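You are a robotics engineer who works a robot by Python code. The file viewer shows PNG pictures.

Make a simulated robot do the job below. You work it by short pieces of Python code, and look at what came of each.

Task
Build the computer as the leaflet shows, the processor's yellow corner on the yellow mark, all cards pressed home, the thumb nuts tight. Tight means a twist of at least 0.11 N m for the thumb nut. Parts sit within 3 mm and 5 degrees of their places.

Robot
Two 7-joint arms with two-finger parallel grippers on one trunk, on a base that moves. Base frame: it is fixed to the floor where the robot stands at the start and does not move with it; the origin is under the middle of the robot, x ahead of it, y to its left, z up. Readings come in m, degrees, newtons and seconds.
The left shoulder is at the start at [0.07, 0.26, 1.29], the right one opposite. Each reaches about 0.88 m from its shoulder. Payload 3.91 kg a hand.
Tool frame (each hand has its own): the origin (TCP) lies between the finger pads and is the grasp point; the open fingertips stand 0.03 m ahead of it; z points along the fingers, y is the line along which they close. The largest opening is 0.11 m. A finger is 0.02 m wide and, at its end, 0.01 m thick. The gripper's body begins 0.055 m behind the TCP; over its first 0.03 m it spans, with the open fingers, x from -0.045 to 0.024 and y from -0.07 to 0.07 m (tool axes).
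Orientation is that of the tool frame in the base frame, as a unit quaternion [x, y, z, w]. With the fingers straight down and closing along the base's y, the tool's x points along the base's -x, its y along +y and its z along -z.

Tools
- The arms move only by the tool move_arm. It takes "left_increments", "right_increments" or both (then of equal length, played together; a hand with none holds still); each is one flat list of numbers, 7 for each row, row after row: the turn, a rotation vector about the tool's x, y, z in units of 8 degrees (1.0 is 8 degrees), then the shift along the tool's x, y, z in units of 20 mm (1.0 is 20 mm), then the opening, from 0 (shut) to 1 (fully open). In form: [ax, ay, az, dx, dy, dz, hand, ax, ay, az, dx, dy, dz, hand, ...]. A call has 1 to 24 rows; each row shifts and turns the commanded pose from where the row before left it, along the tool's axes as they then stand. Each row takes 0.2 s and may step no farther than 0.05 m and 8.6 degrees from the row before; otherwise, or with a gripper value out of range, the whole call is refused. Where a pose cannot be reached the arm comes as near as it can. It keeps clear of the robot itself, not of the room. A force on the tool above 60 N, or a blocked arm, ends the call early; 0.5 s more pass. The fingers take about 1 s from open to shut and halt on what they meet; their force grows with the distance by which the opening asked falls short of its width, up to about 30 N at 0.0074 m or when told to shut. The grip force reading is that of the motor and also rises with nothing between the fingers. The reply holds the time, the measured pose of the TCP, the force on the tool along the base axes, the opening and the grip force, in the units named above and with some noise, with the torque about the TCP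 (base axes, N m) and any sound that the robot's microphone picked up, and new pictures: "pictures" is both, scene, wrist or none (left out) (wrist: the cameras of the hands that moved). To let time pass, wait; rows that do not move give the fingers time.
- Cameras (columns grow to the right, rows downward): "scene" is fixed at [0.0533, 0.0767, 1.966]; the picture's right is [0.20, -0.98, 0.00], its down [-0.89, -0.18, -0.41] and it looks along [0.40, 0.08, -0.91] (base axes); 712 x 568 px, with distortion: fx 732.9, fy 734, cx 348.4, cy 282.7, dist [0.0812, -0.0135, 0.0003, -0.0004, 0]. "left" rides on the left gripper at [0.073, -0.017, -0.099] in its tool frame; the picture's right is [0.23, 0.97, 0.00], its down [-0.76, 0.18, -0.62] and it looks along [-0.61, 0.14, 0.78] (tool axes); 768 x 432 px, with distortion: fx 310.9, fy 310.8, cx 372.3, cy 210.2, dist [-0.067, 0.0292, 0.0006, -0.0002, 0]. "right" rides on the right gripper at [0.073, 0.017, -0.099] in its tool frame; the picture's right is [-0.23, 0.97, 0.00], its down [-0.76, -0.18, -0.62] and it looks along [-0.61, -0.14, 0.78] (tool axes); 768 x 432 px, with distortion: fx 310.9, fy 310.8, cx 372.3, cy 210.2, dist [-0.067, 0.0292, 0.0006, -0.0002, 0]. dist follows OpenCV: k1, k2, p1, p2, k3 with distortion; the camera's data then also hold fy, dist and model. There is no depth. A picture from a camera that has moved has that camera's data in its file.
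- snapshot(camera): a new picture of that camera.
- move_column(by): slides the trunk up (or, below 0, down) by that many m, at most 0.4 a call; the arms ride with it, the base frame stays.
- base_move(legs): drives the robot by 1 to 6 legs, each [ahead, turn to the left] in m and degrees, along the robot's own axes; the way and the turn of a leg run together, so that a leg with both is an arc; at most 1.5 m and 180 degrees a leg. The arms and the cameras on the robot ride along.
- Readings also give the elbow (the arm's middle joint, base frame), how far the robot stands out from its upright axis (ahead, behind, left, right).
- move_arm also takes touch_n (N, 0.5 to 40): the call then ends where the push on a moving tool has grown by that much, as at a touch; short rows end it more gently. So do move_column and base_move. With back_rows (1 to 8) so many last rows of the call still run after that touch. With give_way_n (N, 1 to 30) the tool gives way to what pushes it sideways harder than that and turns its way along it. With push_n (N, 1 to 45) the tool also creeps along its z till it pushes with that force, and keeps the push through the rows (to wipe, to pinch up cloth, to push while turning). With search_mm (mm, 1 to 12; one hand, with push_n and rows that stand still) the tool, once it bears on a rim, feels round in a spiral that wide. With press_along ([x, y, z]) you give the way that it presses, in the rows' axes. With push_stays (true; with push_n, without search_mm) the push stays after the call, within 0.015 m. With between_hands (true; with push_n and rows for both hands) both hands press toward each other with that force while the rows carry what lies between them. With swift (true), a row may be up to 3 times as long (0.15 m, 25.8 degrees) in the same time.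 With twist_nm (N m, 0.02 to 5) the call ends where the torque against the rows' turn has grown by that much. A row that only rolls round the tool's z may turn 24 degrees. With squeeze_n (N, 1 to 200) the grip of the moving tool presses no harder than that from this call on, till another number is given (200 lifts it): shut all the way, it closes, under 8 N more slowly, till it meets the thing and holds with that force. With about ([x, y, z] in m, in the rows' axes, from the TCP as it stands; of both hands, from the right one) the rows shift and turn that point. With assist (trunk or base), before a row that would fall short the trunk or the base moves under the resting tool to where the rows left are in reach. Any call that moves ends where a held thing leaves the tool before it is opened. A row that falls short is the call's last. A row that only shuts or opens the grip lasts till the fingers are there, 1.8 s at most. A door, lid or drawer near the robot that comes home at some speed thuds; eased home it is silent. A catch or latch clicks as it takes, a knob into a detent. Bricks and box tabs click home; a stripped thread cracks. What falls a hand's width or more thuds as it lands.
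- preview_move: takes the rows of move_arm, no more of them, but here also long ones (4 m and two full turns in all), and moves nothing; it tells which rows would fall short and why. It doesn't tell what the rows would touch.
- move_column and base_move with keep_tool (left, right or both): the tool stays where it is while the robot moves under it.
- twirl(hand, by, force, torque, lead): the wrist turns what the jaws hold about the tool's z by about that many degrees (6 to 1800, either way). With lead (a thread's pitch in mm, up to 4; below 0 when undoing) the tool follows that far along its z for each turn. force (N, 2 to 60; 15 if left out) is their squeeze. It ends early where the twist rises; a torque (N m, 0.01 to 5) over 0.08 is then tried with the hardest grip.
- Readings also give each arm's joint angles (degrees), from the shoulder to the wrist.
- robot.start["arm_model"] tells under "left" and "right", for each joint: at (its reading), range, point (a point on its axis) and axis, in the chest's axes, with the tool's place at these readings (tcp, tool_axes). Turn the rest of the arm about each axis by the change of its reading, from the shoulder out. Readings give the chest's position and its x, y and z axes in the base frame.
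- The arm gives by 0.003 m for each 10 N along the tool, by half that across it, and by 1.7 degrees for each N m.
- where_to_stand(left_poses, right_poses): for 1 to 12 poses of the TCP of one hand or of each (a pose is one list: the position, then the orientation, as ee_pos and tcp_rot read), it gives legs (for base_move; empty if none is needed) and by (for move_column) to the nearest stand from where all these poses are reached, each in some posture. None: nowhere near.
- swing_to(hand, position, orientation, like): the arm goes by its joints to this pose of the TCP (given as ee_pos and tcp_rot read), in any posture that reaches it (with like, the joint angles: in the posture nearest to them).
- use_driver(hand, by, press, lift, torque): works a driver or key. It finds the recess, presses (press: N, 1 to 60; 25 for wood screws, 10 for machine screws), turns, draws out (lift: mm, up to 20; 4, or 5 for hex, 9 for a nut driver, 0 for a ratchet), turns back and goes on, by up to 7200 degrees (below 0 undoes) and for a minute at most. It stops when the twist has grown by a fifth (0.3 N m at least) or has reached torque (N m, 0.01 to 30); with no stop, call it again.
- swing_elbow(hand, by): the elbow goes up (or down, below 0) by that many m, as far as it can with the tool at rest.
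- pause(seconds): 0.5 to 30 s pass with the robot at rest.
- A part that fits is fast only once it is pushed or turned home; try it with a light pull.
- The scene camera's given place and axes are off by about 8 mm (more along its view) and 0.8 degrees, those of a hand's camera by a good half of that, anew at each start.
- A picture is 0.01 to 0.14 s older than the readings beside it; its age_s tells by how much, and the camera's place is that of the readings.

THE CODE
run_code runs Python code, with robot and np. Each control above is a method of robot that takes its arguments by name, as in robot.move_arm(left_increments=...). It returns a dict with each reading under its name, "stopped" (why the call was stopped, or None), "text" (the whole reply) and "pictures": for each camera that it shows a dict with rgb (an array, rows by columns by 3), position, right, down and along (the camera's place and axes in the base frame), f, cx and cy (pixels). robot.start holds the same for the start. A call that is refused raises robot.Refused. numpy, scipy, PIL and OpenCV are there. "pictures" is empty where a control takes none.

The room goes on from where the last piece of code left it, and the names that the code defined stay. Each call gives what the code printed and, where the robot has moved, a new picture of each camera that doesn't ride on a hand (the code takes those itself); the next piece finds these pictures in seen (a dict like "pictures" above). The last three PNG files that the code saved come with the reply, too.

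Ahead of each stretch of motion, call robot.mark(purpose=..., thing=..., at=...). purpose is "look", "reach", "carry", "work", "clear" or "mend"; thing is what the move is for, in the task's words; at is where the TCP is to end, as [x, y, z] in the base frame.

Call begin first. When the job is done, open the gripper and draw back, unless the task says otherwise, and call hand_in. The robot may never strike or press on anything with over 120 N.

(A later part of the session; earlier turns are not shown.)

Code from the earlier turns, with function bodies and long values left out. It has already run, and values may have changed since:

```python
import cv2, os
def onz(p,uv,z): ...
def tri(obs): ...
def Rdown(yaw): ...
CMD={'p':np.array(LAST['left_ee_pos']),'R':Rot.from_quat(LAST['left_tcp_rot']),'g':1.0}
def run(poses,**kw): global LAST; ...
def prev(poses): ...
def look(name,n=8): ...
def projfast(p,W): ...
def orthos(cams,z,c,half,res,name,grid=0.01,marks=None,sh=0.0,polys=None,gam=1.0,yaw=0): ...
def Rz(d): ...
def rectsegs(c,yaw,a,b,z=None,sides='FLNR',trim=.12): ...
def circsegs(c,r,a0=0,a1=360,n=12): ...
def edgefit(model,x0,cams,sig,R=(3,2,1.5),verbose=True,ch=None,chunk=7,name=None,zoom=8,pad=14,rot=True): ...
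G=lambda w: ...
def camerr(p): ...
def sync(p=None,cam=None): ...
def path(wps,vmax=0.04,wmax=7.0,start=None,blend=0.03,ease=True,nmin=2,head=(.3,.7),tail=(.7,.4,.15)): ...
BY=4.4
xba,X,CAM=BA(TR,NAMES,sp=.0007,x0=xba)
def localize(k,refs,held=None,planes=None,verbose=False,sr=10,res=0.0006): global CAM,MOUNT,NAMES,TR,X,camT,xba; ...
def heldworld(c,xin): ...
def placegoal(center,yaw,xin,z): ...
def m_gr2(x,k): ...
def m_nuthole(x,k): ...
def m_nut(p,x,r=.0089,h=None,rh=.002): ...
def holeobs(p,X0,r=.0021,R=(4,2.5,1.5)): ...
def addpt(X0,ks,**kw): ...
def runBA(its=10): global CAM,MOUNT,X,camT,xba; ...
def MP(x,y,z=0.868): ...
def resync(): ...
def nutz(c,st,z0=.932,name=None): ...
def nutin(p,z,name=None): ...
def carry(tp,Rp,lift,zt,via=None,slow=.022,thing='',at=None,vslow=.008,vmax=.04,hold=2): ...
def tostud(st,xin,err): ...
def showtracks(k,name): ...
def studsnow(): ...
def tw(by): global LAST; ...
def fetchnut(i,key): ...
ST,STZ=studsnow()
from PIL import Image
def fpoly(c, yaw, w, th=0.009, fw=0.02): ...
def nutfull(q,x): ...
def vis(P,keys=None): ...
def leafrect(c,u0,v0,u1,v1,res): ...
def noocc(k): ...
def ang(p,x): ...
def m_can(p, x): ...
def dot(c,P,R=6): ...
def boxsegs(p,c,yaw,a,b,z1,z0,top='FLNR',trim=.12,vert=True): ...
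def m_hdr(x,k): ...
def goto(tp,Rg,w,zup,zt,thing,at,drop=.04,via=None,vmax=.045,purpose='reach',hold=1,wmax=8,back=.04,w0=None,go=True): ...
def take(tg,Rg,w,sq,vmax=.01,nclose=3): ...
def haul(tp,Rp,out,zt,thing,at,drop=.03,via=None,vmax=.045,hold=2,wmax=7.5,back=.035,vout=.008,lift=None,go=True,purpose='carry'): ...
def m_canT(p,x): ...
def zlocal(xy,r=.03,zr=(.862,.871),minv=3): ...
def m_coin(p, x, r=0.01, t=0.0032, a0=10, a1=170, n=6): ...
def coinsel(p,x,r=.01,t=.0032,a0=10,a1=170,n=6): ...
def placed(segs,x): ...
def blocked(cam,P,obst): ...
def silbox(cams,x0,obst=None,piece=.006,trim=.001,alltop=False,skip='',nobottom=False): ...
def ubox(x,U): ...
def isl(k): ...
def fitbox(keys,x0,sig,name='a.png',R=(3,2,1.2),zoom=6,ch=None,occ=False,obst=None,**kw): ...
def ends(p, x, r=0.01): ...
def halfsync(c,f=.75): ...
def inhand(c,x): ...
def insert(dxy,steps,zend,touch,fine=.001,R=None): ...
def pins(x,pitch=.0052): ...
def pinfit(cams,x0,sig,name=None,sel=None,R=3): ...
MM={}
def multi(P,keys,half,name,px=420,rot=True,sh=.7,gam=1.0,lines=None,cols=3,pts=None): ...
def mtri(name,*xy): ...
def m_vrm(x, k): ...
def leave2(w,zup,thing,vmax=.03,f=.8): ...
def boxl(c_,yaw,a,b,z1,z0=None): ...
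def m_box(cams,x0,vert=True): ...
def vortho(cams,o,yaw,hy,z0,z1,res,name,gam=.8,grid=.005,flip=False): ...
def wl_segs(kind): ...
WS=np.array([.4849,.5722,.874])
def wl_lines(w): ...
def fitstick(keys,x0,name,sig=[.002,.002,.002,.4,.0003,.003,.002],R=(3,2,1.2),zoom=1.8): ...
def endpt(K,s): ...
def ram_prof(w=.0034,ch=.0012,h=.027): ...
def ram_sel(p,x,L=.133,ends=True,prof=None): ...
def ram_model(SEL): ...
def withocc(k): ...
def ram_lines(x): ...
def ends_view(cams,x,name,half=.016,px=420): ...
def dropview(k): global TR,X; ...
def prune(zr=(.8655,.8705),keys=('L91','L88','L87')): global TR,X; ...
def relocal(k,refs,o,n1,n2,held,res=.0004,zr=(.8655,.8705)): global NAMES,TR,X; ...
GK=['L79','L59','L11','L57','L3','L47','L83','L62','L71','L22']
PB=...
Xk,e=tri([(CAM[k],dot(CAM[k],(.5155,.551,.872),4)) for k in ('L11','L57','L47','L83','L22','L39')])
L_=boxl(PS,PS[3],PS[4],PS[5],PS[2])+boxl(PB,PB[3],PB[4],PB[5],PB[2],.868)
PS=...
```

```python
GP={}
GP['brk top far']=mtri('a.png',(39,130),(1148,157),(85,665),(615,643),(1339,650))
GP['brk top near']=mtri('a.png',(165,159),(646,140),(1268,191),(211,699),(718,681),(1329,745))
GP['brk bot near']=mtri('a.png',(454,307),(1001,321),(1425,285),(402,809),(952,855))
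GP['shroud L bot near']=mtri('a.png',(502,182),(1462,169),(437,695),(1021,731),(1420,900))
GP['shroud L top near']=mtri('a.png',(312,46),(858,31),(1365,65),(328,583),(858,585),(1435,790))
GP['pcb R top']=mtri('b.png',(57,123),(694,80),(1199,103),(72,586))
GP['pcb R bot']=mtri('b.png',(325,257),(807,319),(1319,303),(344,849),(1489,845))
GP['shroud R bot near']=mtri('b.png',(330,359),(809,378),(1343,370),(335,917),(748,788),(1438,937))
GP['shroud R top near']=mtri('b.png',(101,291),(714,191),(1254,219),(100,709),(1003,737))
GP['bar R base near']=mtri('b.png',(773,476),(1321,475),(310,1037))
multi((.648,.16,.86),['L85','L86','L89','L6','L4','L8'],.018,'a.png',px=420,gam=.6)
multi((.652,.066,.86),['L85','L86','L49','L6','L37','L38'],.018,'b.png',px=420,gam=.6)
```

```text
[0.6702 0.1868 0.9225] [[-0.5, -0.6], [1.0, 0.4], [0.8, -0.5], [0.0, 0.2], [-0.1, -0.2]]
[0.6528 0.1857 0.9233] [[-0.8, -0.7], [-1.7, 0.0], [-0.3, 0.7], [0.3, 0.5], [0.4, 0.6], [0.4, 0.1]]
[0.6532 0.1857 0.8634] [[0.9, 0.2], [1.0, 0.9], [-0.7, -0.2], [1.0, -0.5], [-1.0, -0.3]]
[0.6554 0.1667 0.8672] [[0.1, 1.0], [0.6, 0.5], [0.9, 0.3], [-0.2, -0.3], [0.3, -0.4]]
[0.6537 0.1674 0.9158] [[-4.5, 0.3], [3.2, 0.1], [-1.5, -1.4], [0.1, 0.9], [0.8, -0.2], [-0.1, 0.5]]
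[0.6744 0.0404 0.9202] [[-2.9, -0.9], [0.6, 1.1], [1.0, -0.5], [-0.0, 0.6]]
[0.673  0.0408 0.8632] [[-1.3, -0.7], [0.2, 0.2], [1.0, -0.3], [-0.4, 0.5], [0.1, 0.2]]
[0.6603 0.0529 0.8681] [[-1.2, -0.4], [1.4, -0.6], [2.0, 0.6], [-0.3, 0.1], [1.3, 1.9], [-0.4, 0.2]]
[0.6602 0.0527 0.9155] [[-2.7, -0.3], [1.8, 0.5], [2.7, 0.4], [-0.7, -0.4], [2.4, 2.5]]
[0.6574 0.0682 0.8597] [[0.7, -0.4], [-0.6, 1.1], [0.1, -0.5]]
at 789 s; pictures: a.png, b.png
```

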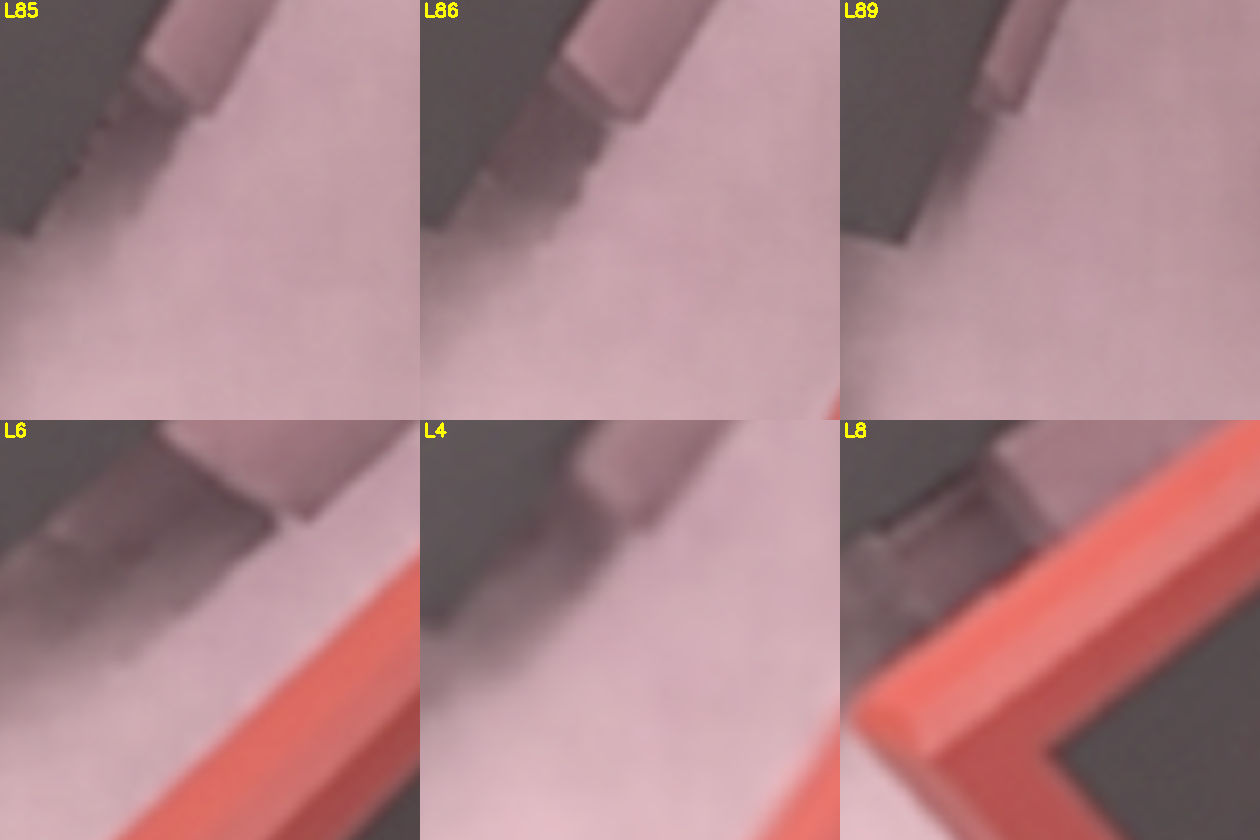

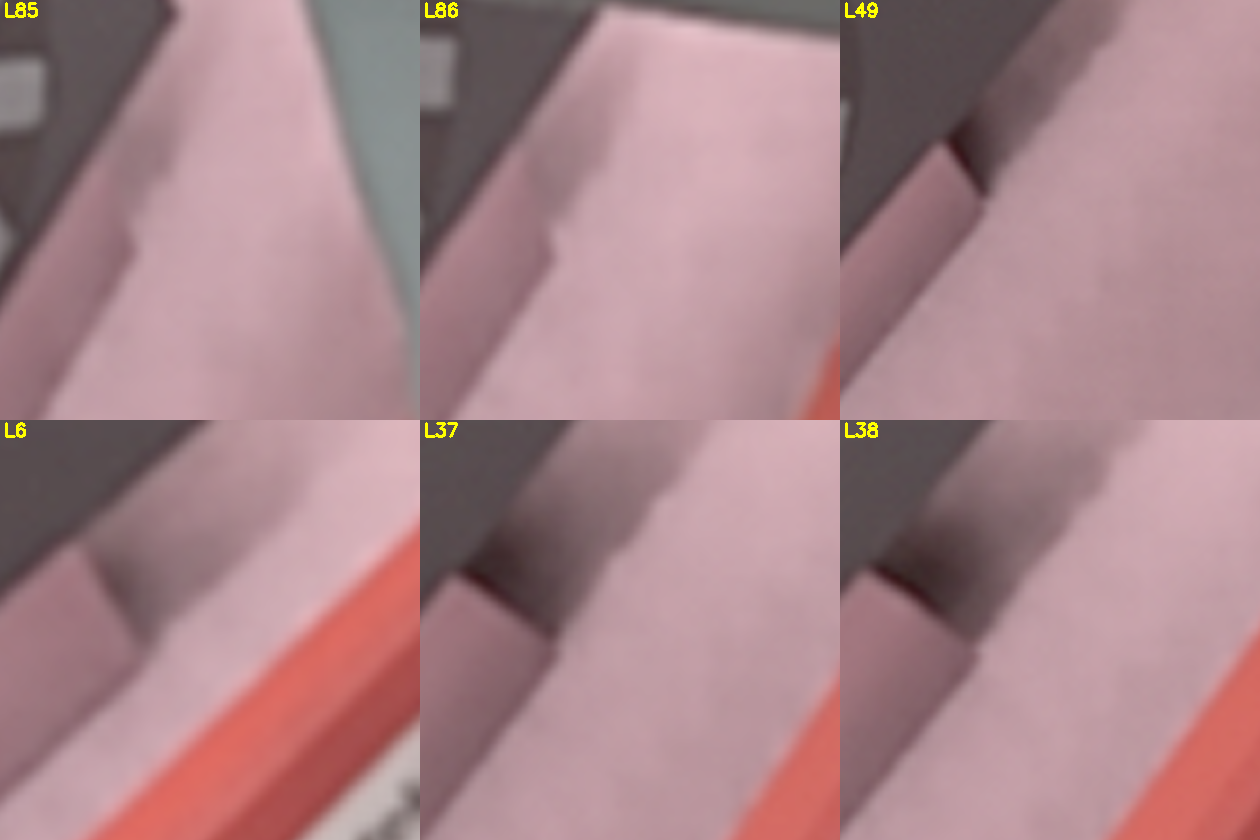

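```python
mtri('a.png',(60,528),(876,540),(487,181)); bl=mtri('a.png',(209,116),(638,123),(1019,111),(311,521),(652,526)); br=mtri('b.png',(137,255),(557,255),(986,206),(143,660),(557,650),(977,654)); print((bl+br)/2,np.linalg.norm(bl-br))
# object frame: origin on the pcb mid-plane, middle of its length, at its top edge
def gpu_edges(x):
    L,hp,xs,y1,y0,zs1,zs0=x[6:13]; t=.0008
    return {'pcbtop':((t,-L/2+.002,0),(t,L/2-.002,0)),'pcbR':((t,-L/2,-.002),(t,-L/2,-hp+.002)),'pcbRn':((-t,-L/2,-.002),(-t,-L/2,-hp+.002)),'pcbRb':((-t,-L/2+.001,-hp),(-t,-L/2+.008,-hp)),
     'sbot':((-xs,y0+.002,-zs0),(-xs,y1-.002,-zs0)),'sbotL':((-xs,y1-.014,-zs0),(-xs,y1-.001,-zs0)),'sbotR':((-xs,y0+.001,-zs0),(-xs,y0+.013,-zs0)),'sR':((-xs,y0,-zs1-.002),(-xs,y0,-zs0+.002)),'sRlow':((-xs,y0,-zs0+.008),(-xs,y0,-zs0+.001)),'sL':((-xs,y1,-zs1-.002),(-xs,y1,-zs0+.002)),'sLb':((-xs+.001,y1,-zs0),(-xs+.006,y1,-zs0)),
     'stop':((-xs,y0+.002,-zs1),(-xs,y1-.002,-zs1)),'btop':((-.0135,L/2+.0012,.003),(.002,L/2+.0012,.003))}
GV={'L85':['pcbtop','sbot','sRlow','sLb','stop'],'L86':['pcbtop','sbot','sRlow','sLb','stop'],'L89':['pcbtop','sbot','sLb'],'L90':['pcbtop','sbot','sLb'],'L6':['pcbtop','sbot','sL','stop'],'L4':['pcbtop','sbot'],'L74':['pcbtop','pcbRn','pcbRb','sR','sbotR'],'L49':['pcbtop','pcbRn','sR','sbot'],'L48':['pcbtop','pcbRn','sbot','sRlow'],'L37':['pcbtop','pcbRn','pcbRb','sR','sbot','stop'],'L55':['sR','stop'],'L1':['pcbtop','sbot']}
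ks=list(GV); cs=[withocc(k) for k in ks]
def m_gpu(x,k):
    E=gpu_edges(x); return placed([(np.array(E[n][0]),np.array(E[n][1])) for n in GV[ks[k]]],x[:6])
x0=[.6703,.1128,.920,2.6,0,0,.1447,.057,.0128,.0547,-.0597,.0045,.0525]
xg=edgefit(m_gpu,x0,cs,[.002,.002,.002,.4,.3,1,1e-5,.002,.002,.002,.002,.002,.002],R=(3,2,1.2),name=None)
def gpu_lines(x):
    L,hp,xs,y1,y0,zs1,zs0=x[6:13]; o=boxl((0,0),0,.0016,L,0,-hp)+boxl((-(xs+.0008)/2,(y1+y0)/2),0,xs-.0008,y1-y0,-zs1,-zs0)
    return placed(o,x[:6])
multi(xg[:3]+[-.005,0,-.03],['L85','L89','L37','L74'],.09,'c.png',px=700,gam=.7,lines=gpu_lines(xg),cols=2)
```

```text
[0.6572 0.1612 0.8651] [[3.3, -2.8], [-2.5, -0.6], [0.7, 2.9]]
[0.6559 0.152  0.8546] [[-0.0, 0.4], [0.1, 0.4], [0.0, 0.3], [0.0, 0.2], [0.0, -0.7]]
[0.6593 0.0681 0.8555] [[0.5, 0.9], [0.5, 0.5], [0.7, -1.0], [-0.2, -0.3], [-0.8, -0.3], [-1.0, -0.1]]
[0.6576 0.1101 0.855 ] 0.08394774436164816
fit [ 0.6692  0.1135  0.9198  2.6762  0.0739  0.126   0.1447  0.0555  0.0127  0.0546 -0.0604  0.004   0.0514] sd [0.0001 0.0001 0.0001 0.0364 0.0385 0.0916 0.     0.0002 0.0001 0.0001 0.0001 0.0001 0.0001] n 406 med px 0.13
code148:9: RuntimeWarning: invalid value encountered in cast
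  for a,b,*_ in L_: cv2.polylines(o,[np.round((projfast(c,np.linspace(a,b,7))*s+A[:,2])*16).astype(np.int32)],False,(0,255,255),1,cv2.LINE_AA,4)
at 789 s; pictures: c.png
```

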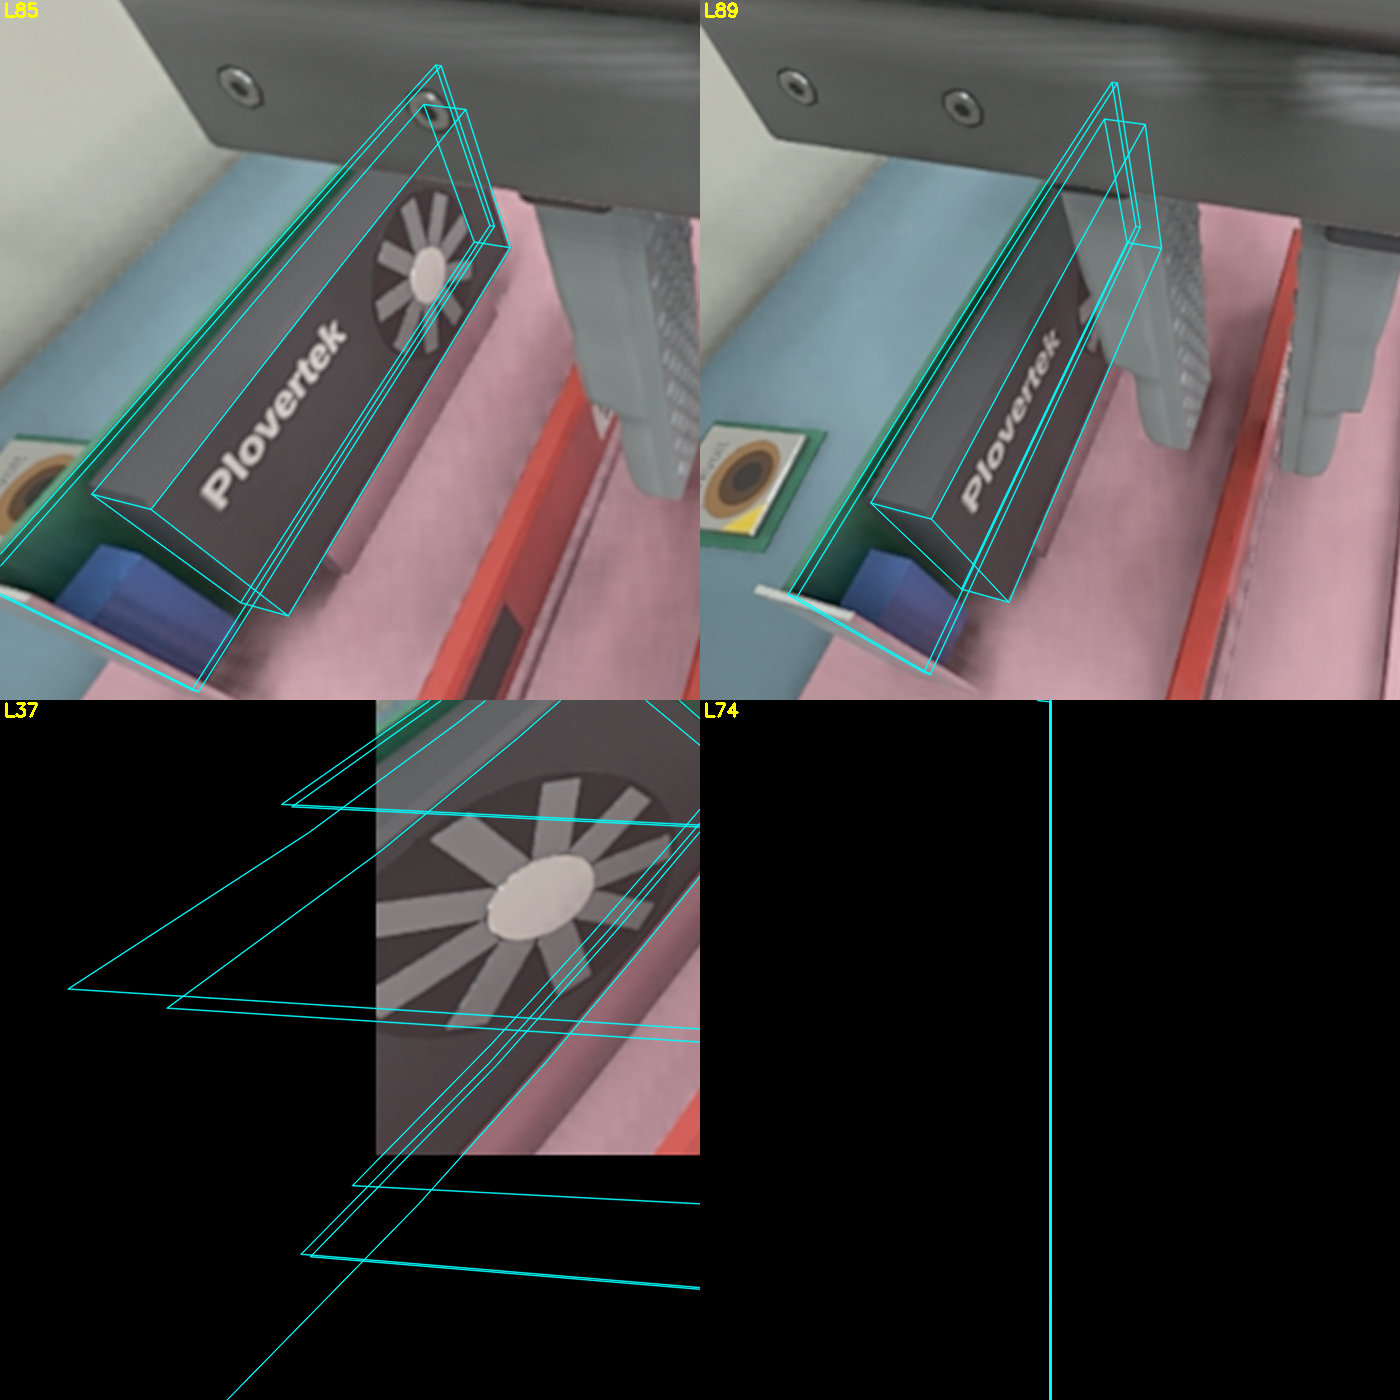

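```python
PS=np.array([.5172,.5212,.873,4.33]); GPU=xg.copy(); GPU[4:6]=0
def leave3(w,zup,thing,dxy=(0,0),vmax=.03,f=.8,dz=0):
    p0=CMD['p'].copy(); robot.mark(purpose='clear',thing=thing,at=[float(p0[0]),float(p0[1]),float(zup)])
    p1=p0+np.r_[dxy,dz]; ps=[((p0+p1)/2,CMD['R'],G(w)),(p1,CMD['R'],G(w))]
    r=run(ps+path([(np.r_[p1[:2],zup],None,G(w))],start=dict(p=p1,R=CMD['R'],g=G(w)),vmax=vmax,tail=(.7,)))
    e=np.array(r['left_ee_pos'])-CMD['p']; CMD['p']=CMD['p']+f*e*np.array([1,1,.5]); return r
CMD['p'][2]=.9135
leave3(.0095,.945,'memory stick',dxy=(-.001,0),vmax=.02)
gz=.925; gxy=GPU[:2]+Rz(GPU[3]).apply([-.00595,0,0])[:2]
r=goto(np.r_[gxy,gz+.031],Rdown(-90+GPU[3]),.03,0,.985,'graphics card',[gxy[0],gxy[1],gz],hold=2,drop=.025,via=[((.41,.42,.985),None,G(.02))])
p=look('L93'); camerr(p); c=localize('L93',['L85','L86','L89','L90','L6','L4'],planes=[(np.array([0.45,0.03,0.855]),0.32,0.2)])
Image.fromarray(p['rgb']).save('a.png')
multi(GPU[:3]+[-.005,0.02,-.02],[c],.07,'c.png',px=1000,gam=.7,lines=gpu_lines(GPU))
```

```text
t 791.3 pos [0.3558 0.5084 0.9444] err mm [-0.2 -0.6 -0.6] rot err [0.32 0.01 0.13] F [-0.3, -0.1, 0.8] T [0.01, 0.03, -0.03] w 0.0085 gf 0.0
   q [94.4, 87.1, -114.5, 79.2, -70.3, 3.5, -3.6] chest z 1.2961 stopped: None
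   | left joints allow a turn about the tool's z of: [170.0, -170.0]
17 rows: every row is in reach
t 794.8 pos [0.6632 0.1119 0.9557] err mm [-0.1 -1.3 -0.3] rot err [0.15 0.33 0.24] F [0.4, -0.4, 0.4] T [0.01, -0.01, 0.0] w 0.0295 gf 0.0
   q [92.0, 25.2, -113.7, 62.6, -70.7, 11.9, 41.2] chest z 1.2912 stopped: None
   | left joints allow a turn about the tool's z of: [230.0, -140.0]
cam-derived tcp err mm [-1.25 -0.76 -0.6 ] rot [0.3  0.34 0.1 ]
L93 17 tracks; tcp [0.6622 0.113  0.9553] err to cmd [-1.1  -0.19 -0.73] [0.32 0.34 0.12] mount [ 3.35  0.05 -4.31]
at 795 s; pictures: scene, a.png, c.png
```

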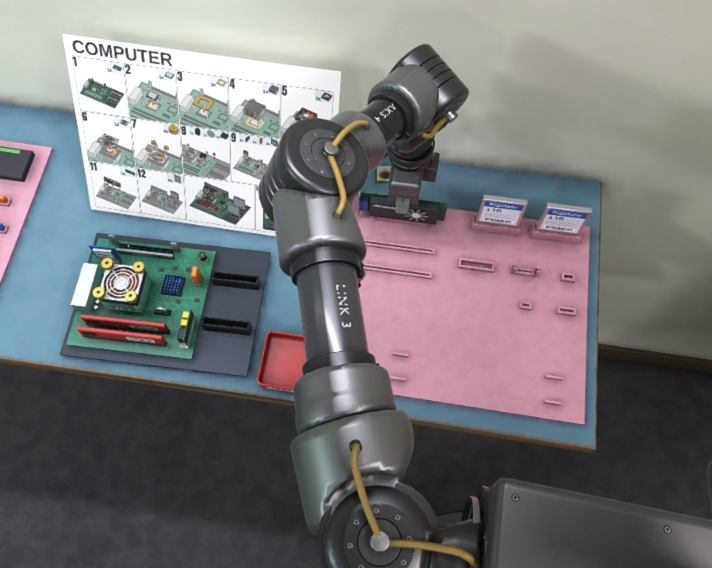

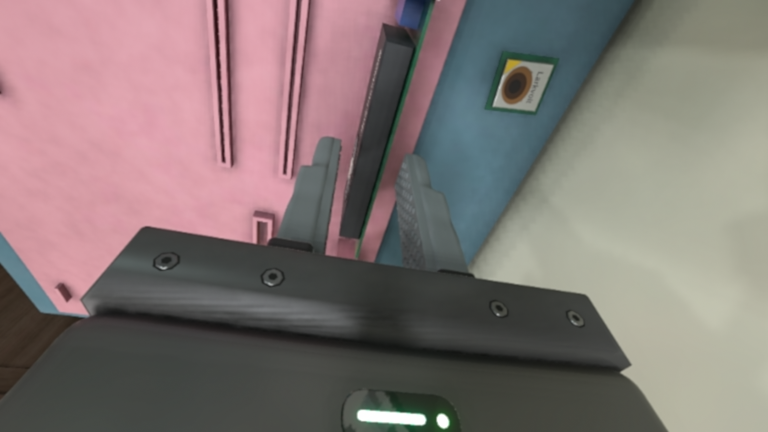

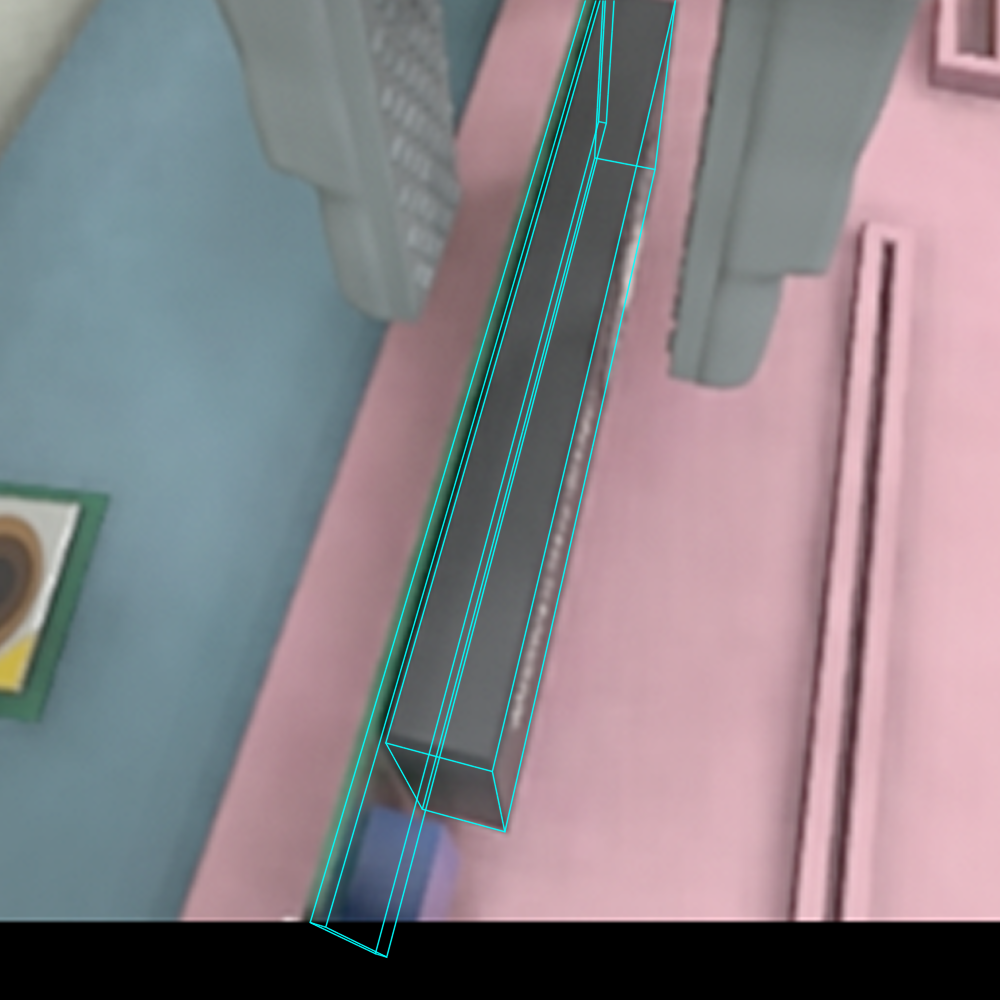

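```python
halfsync(c,.7); GPU[0]+=.0002
gxy=GPU[:2]+Rz(GPU[3]).apply([-.0059,0,0])[:2]
r=take(np.r_[gxy,.925],Rdown(-90+GPU[3]),.026,200,vmax=.013)
p=look('L94'); GH=((-.076,.078),(-.012,.012),(0.0,.072))
c=localize('L94',['L93','L89','L90','L85'],planes=[(np.array([0.45,0.03,0.855]),0.32,0.2)],held=GH); XIN=inhand(c,GPU[:4]); print(XIN)
multi(GPU[:3]+[-.005,0.04,-.02],[c],.04,'c.png',px=900,gam=.7,lines=gpu_lines(GPU))
```

```text
shift [-0.77 -0.13 -0.51]
7 rows: every row is in reach
t 797.0 pos [0.6657 0.1139 0.9246] err mm [ 2.2  0.7 -0.4] rot err [-0.16 -0.    0.08] F [-2.3, -0.9, 0.5] T [0.0, 0.12, -0.04] w 0.0145 gf 30.1
   q [88.6, 24.5, -114.0, 59.7, -67.7, 11.1, 39.7] chest z 1.2911 stopped: None
   | left joints allow a turn about the tool's z of: [230.0, -140.0]
L94 9 tracks; tcp [0.6633 0.1144 0.9252] err to cmd [-0.21  1.17  0.16] [-0.07 -0.03  0.05] mount [ 3.35  0.04 -4.33]
[ 0.0061 -0.0012 -0.0054 -0.0484]
at 797 s; pictures: scene, c.png
```

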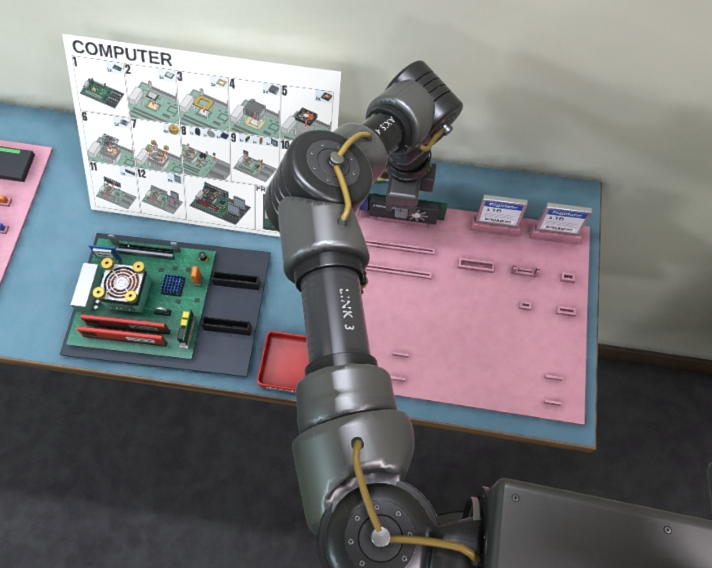

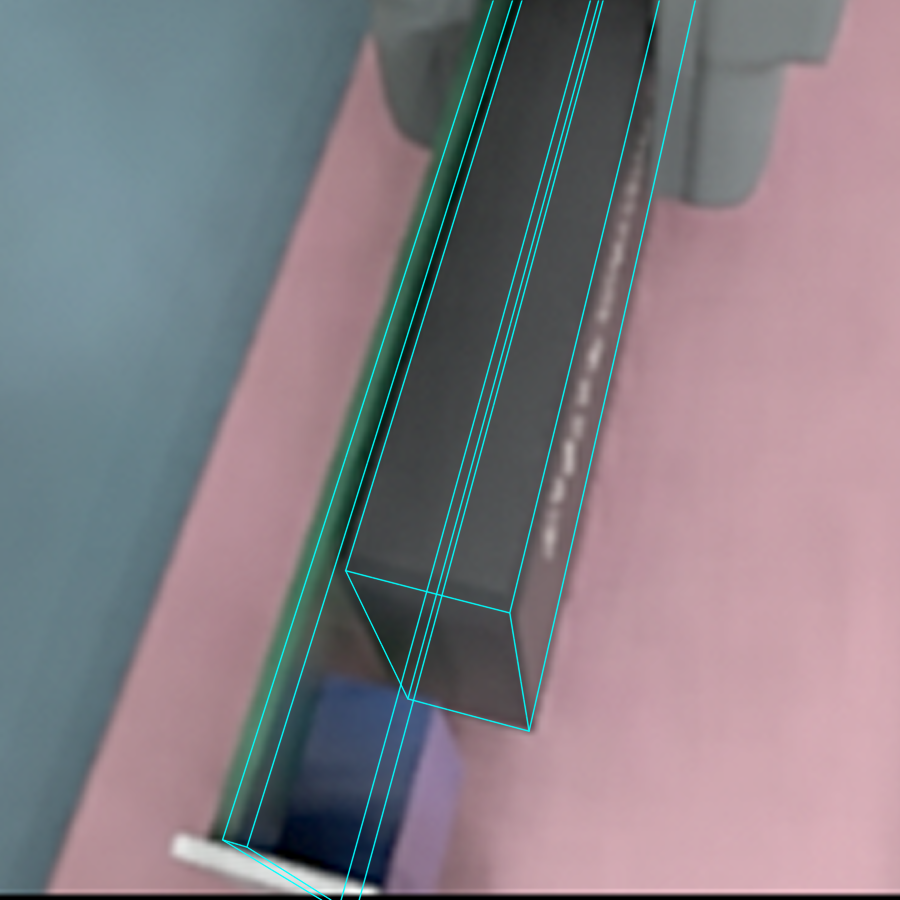

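```python
XIN[0]=.0069; XIN[3]=0; GPU[8]=.0145
XT=XIN+[0,-.00035,0,0]
tp,Rp=placegoal(PS,PS[3],XT,PS[2]+.0653-XIN[2]+.006); tp[0]-=.003; print(tp)
p0=CMD['p'].copy(); R0_=CMD['R']; g=0
ps=[(p0+[0,0,v],R0_,g) for v in (.002,.006,.013)]
W=[(p0+[0,0,.035],None,g),(np.array([.635,.113,.982]),None,g),(np.array([.578,.135,.988]),None,g),(np.array([.535,.27,.988]),Rp,g),(np.r_[tp[0]-.001,tp[1]-.03,.988],Rp,g),(tp+[-.001,0,.024],Rp,g),(tp,Rp,g)]
ps+=path(W,start=dict(p=ps[-1][0],R=R0_,g=g),blend=.015,head=(.4,.75),tail=(.6,.35,.18,.07),vmax=.042); ps+=[ps[-1]]*2
for q_ in ps: print(q_[0].round(3),end=' ')
r=prev(ps)
if 'every row' in r['text'] and len(ps)<=24:
    robot.mark(purpose='carry',thing='graphics card',at=[float(tp[0]+.003),float(tp[1]),.9387]); run(ps)
    p=look('L95'); camerr(p); Image.fromarray(p['rgb']).save('a.png')
    c=relocal('L95',['L83','L84','L57','L47','L11','L79','L22'],[.465,.44,.868],.07,.18,GH); hw,hy=heldworld(c,XT); print(hw,hy,PS)
    def bpt(x_,y_,z_): return np.r_[PS[:2]+Rz(PS[3]).apply([x_,y_,0])[:2],z_]
    BL=boxl(bpt(.0035,.052,0),PS[3],.005,.010,.897,.868)+rectsegs(PS[:3],PS[3],.0074,.0898,trim=0)+boxl(bpt(-.0116,-.0022,0),PS[3],.004,.095,.881)
    GX=np.r_[heldworld(c,XIN)[0],hy,GPU[4:]]
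    multi(PS[:3]+[-.005,0.05,.03],[c],.045,'c.png',px=1000,gam=.7,lines=gpu_lines(GX)[:4]+gpu_lines(GX)[12:20]+BL)
```

```text
[0.5072 0.5222 0.9497]
[0.664 0.113 0.927] [0.664 0.113 0.931] [0.664 0.113 0.938] [0.662 0.113 0.954] [0.644 0.113 0.975] [0.608 0.124 0.985] [0.576 0.144 0.988] [0.563 0.182 0.988] [0.551 0.221 0.988] [0.538 0.259 0.988] [0.531 0.299 0.988] [0.526 0.339 0.988] [0.521 0.38  0.988] [0.516 0.42  0.988] [0.51  0.46  0.988] [0.506 0.5   0.984] [0.506 0.518 0.971] [0.507 0.522 0.96 ] [0.507 0.522 0.952] [0.507 0.522 0.95 ] [0.507 0.522 0.95 ] [0.507 0.522 0.95 ] 22 rows: every row is in reach
t 801.5 pos [0.51   0.5205 0.9471] err mm [ 2.8 -1.7 -2.6] rot err [ 0.25 -0.07 -0.2 ] F [-0.5, 0.1, -1.6] T [-0.01, 0.01, 0.03] w 0.0145 gf 29.9
   q [90.5, 56.2, -126.5, 36.5, -66.7, 28.3, -10.3] chest z 1.2882 stopped: None
   | left joints allow a turn about the tool's z of: [170.0, -200.0]
cam-derived tcp err mm [ 1.72 -0.15 -2.91] rot [ 0.3  -0.03 -0.15]
dropped 0
L95 4 tcp [0.5093 0.5214 0.947 ] err [ 2.14 -0.76 -2.66]
[0.5163 0.5205 0.9416] 4.184500838394688 [0.5172 0.5212 0.873  4.33  ]
at 802 s; pictures: scene, a.png, c.png
```

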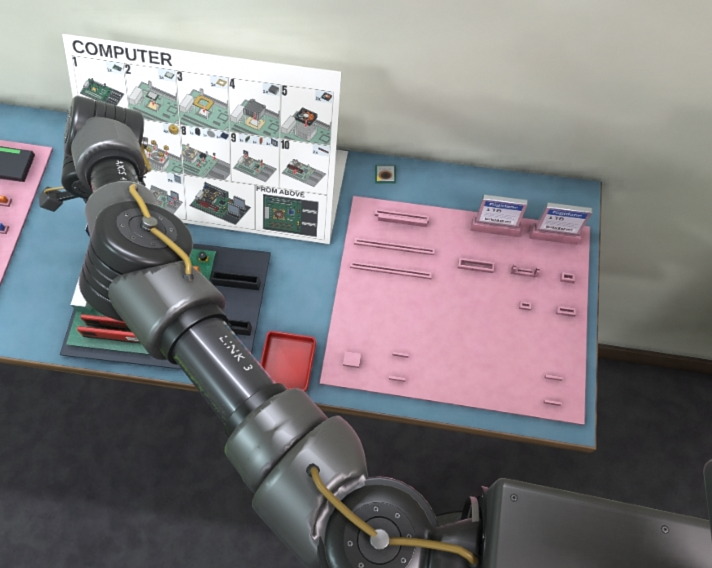

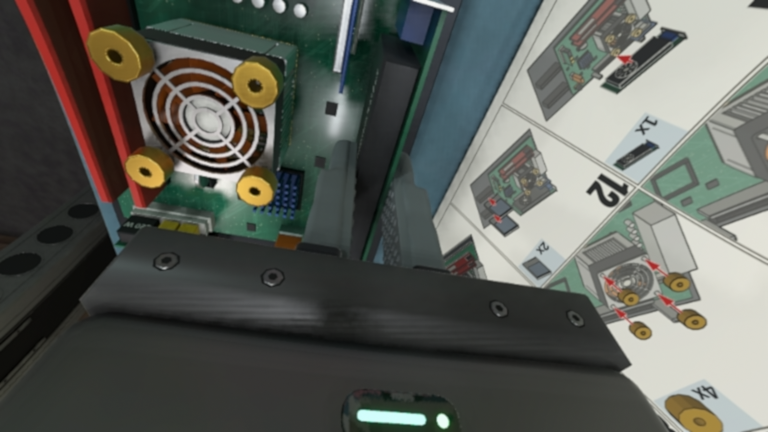

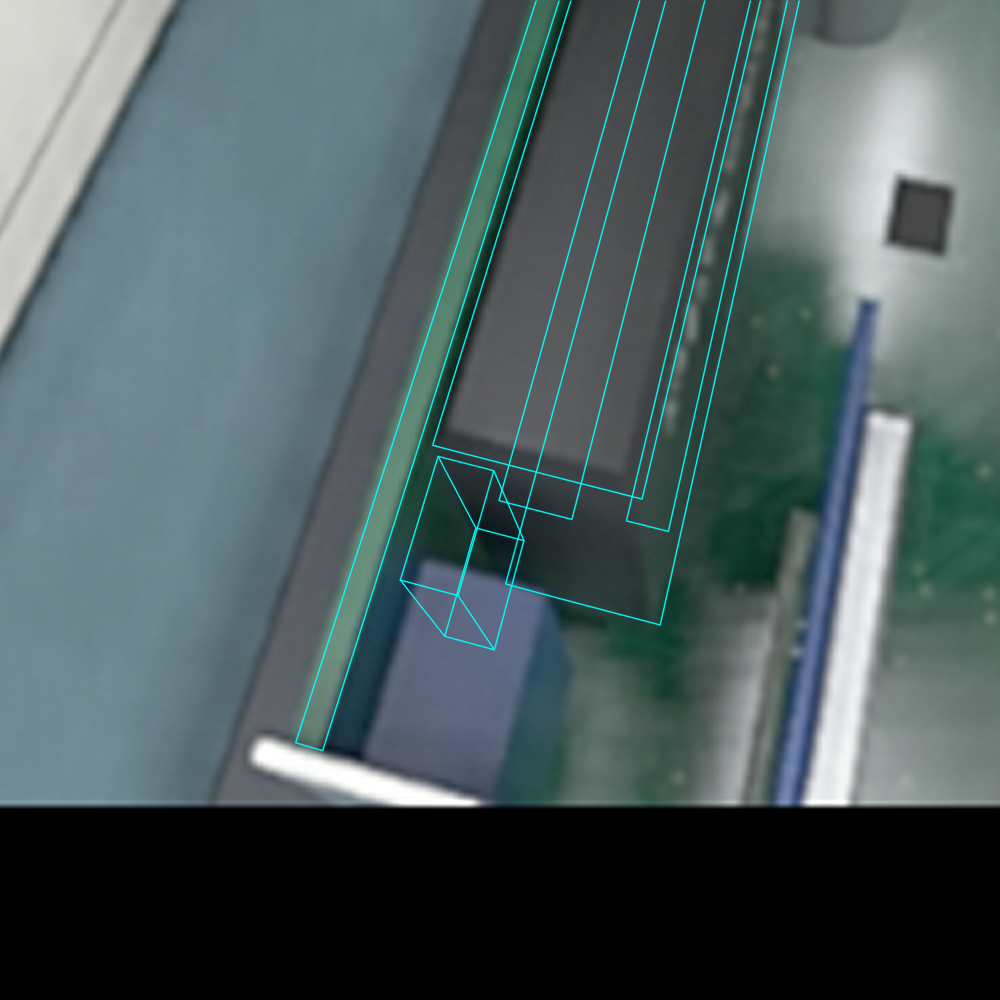

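```python
def darkblob(c,P,R=9):
    u=projfast(c,np.array([P]))[0]; j,i=u.round().astype(int); g=c['rgb'][...,1].astype(np.float32)-0*c['rgb'][...,0]
    s=g[i-R:i+R+1,j-R:j+R+1]; lo=np.percentile(s,10); hi=np.percentile(s,75); w=np.clip(((lo+hi)/2+.25*(hi-lo)-s)/(.5*(hi-lo)),0,1)
    n,lab=cv2.connectedComponents((w>.3).astype(np.uint8)); l=lab[R,R] or 1; w=w*cv2.dilate((lab==l).astype(np.uint8),np.ones((3,3)))
    yy,xx=np.mgrid[-R:R+1,-R:R+1]; return np.array([j+(w*xx).sum()/w.sum(),i+(w*yy).sum()/w.sum()])
u=MM['c.png'][0]; P1=onz(c,(np.array([919,216])-u[2])/u[1],.8688); print(P1)
P2=onz(c,[320,161],.8688); print(P2)
orthos([CAM[k] for k in ('L95','L79','L59','L11')],.8688,(.485,.51),(.012,.04),.0001,'a.png',grid=.005,marks=[P1,P2],gam=.7)
q=noocc(c)
for i in (0,2):
    x=edgefit(lambda x,k:circsegs(x[:3],.0024,n=8)+m_nut(q,x,.0087)[6:],[ST[i][0],ST[i][1]+.001,.930],[q],[.002,.002,.00001],R=(4,2,1.2),verbose=False); print(i,(x[:2]-ST[i])*1000)
multi(WS[:3]+[0,-.012,.03],[c],.02,'b.png',px=700,lines=wl_lines(np.r_[WS[:2],.920,BY]))
```

```text
[0.4847 0.5244 0.8688]
[0.4858 0.4871 0.8688]
0 [-0.0774  0.7827]
2 [-0.339   0.4083]
at 802 s; pictures: a.png, b.png
```

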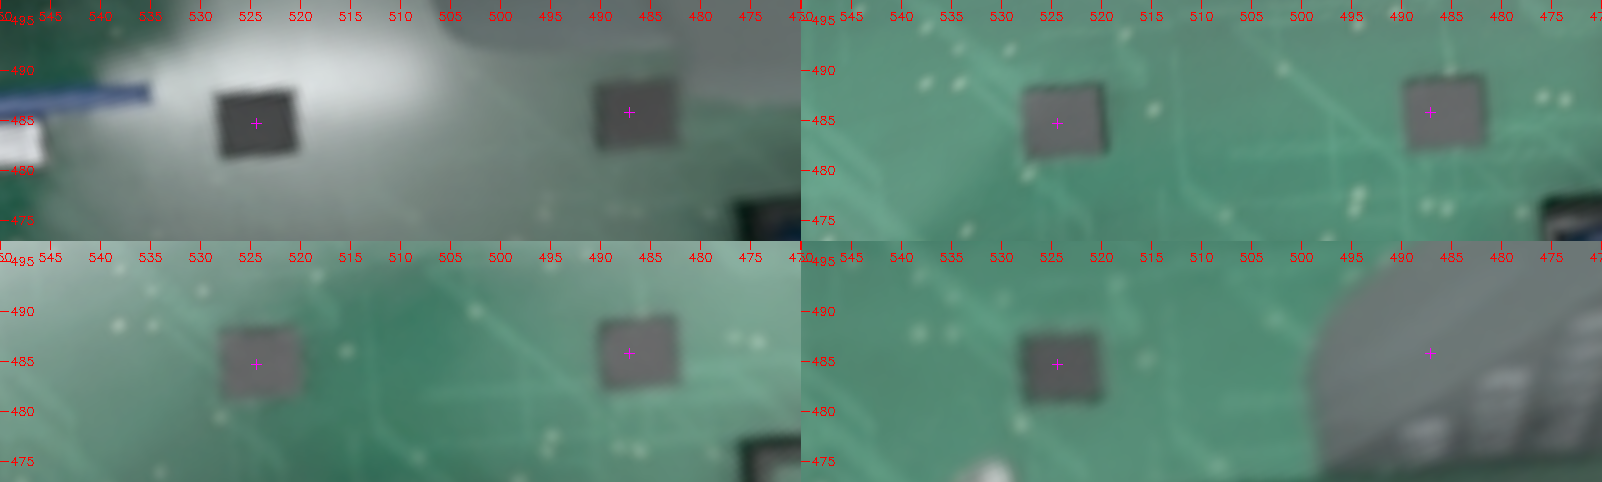

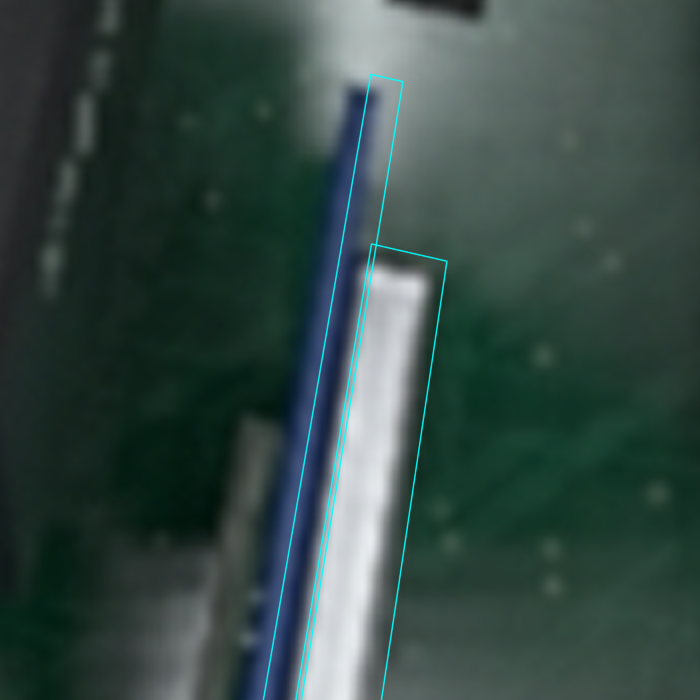

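```python
sync(p,cam=c)
r=insert([.0007,.0013],[.0008,.0012,.0014,.0014,.0014,.0014,.0012,.0012,.0012,.0012],.919,32,R=Rdown(-90+4.33),fine=.0011)
p=look('L96'); camerr(p)
c=relocal('L96',['L95','L83','L57','L47','L11','L79'],[.465,.44,.868],.07,.18,GH); hw,hy=heldworld(c,XT); print(hw,hy,PS)
GX=np.r_[heldworld(c,XIN)[0],hy,GPU[4:]]
multi(PS[:3]+[-.005,0.05,.03],[c],.045,'c.png',px=800,gam=.7,lines=gpu_lines(GX)[:4]+gpu_lines(GX)[12:20]+BL)
```

```text
sync shift mm [ 2.14 -0.76 -2.66] [ 0.28 -0.04 -0.15]
24 rows
t 806.6 pos [0.5113 0.5224 0.9373] err mm [ 1.3 -0.3 18.1] rot err [-0.32 -0.17  0.29] F [-0.7, -4.3, 6.0] T [-0.1, 0.1, -0.09] w 0.0144 gf 29.7
   q [87.5, 53.8, -128.2, 31.2, -65.1, 33.0, -10.9] chest z 1.2869 stopped: stopped in row 23 (left hand): the force on the tool changed by as much as was asked; the commanded pose now lies on the row's line, as far along as the tool got
   | left joints allow a turn about the tool's z of: [170.0, -190.0]
   | heard: snap
   | stopped in row 23 (left hand): the force on the tool changed by as much as was asked; the commanded pose now lies on the row's line, as far along as the tool got
cam-derived tcp err mm [-0.21 -0.95  0.43] rot [-0.17 -0.06  0.21]
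dropped 2
L96 9 tcp [0.5098 0.5224 0.9375] err [-0.2  -0.39  0.18]
[0.5169 0.5214 0.9321] 4.53207409069384 [0.5172 0.5212 0.873  4.33  ]
at 807 s; pictures: scene, c.png
```

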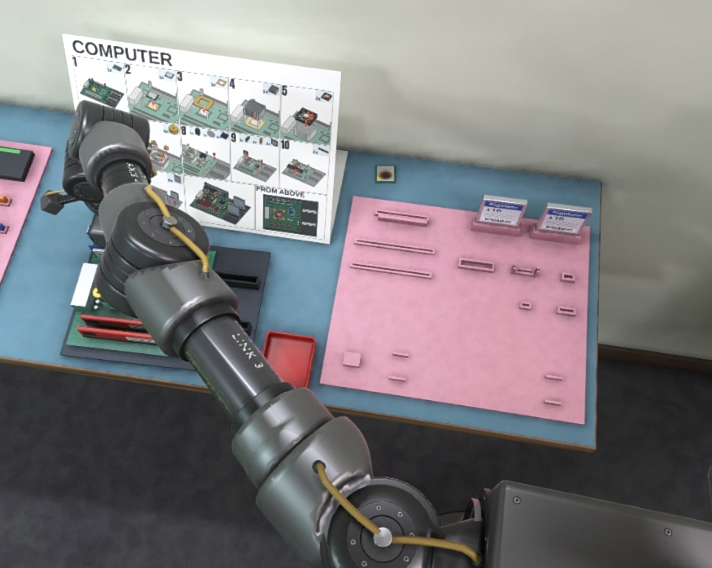

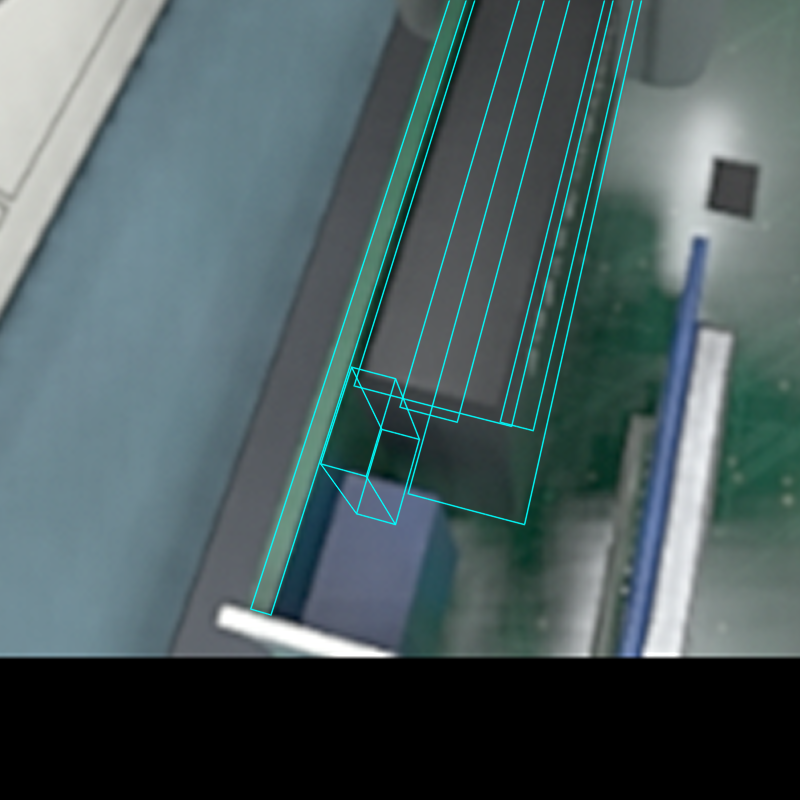

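```python
print(vis((.493,.355,.885))); print(vis((.412,.35,.885))); print(vis((.678,-.046,.95))); print(vis((.683,-.147,.95)))
multi((.493,.355,.878),['L79','L80','L59','L54','L62','L3'],.055,'a.png',px=480,gam=.5)
multi((.412,.35,.878),['L75','L76','L59','L62','L3','L0'],.055,'b.png',px=480,gam=.5)
multi((.68,-.095,.91),['L55','L81','L77','L73','L60','S'],.11,'c.png',px=480,gam=.8)
```

```text
[('L80', 0.56, [0.34, 0.49, 0.8]), ('L79', 0.59, [0.32, 0.46, 0.83]), ('L42', 0.76, [-0.03, 0.68, 0.73]), ('L59', 0.83, [0.13, 0.72, 0.68]), ('L54', 0.95, [-0.09, 0.81, 0.58]), ('L3', 1.23, [-0.4, 0.22, 0.89]), ('L0', 1.33, [-0.16, 0.02, 0.99]), ('L1', 1.45, [-0.07, -0.42, 0.91]), ('S', 1.65, [-0.37, -0.24, 0.9])]
[('L76', 0.54, [0.3, 0.5, 0.81]), ('L75', 0.56, [0.28, 0.46, 0.85]), ('L42', 0.81, [0.29, 0.66, 0.69]), ('L54', 0.98, [0.18, 0.81, 0.56]), ('L3', 1.15, [-0.2, 0.25, 0.95]), ('S', 1.61, [-0.31, -0.24, 0.92])]
[('L55', 0.32, [0.33, -0.01, 0.94]), ('L82', 0.37, [-0.81, 0.15, 0.56]), ('L81', 0.42, [-0.71, 0.11, 0.69]), ('L23', 0.87, [-0.85, 0.43, 0.3]), ('S', 1.65, [-0.52, 0.09, 0.85])]
[('L78', 0.39, [-0.76, 0.4, 0.51]), ('L77', 0.43, [-0.7, 0.35, 0.63]), ('L55', 0.45, [0.2, 0.71, 0.68]), ('L64', 0.57, [-0.89, 0.27, 0.38]), ('L69', 0.76, [-0.88, 0.39, 0.26]), ('L28', 1.05, [-0.89, 0.41, 0.2]), ('L1', 1.66, [-0.43, 0.61, 0.66]), ('S', 1.67, [-0.52, 0.17, 0.84])]
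at 807 s; pictures: a.png, b.png, c.png
```

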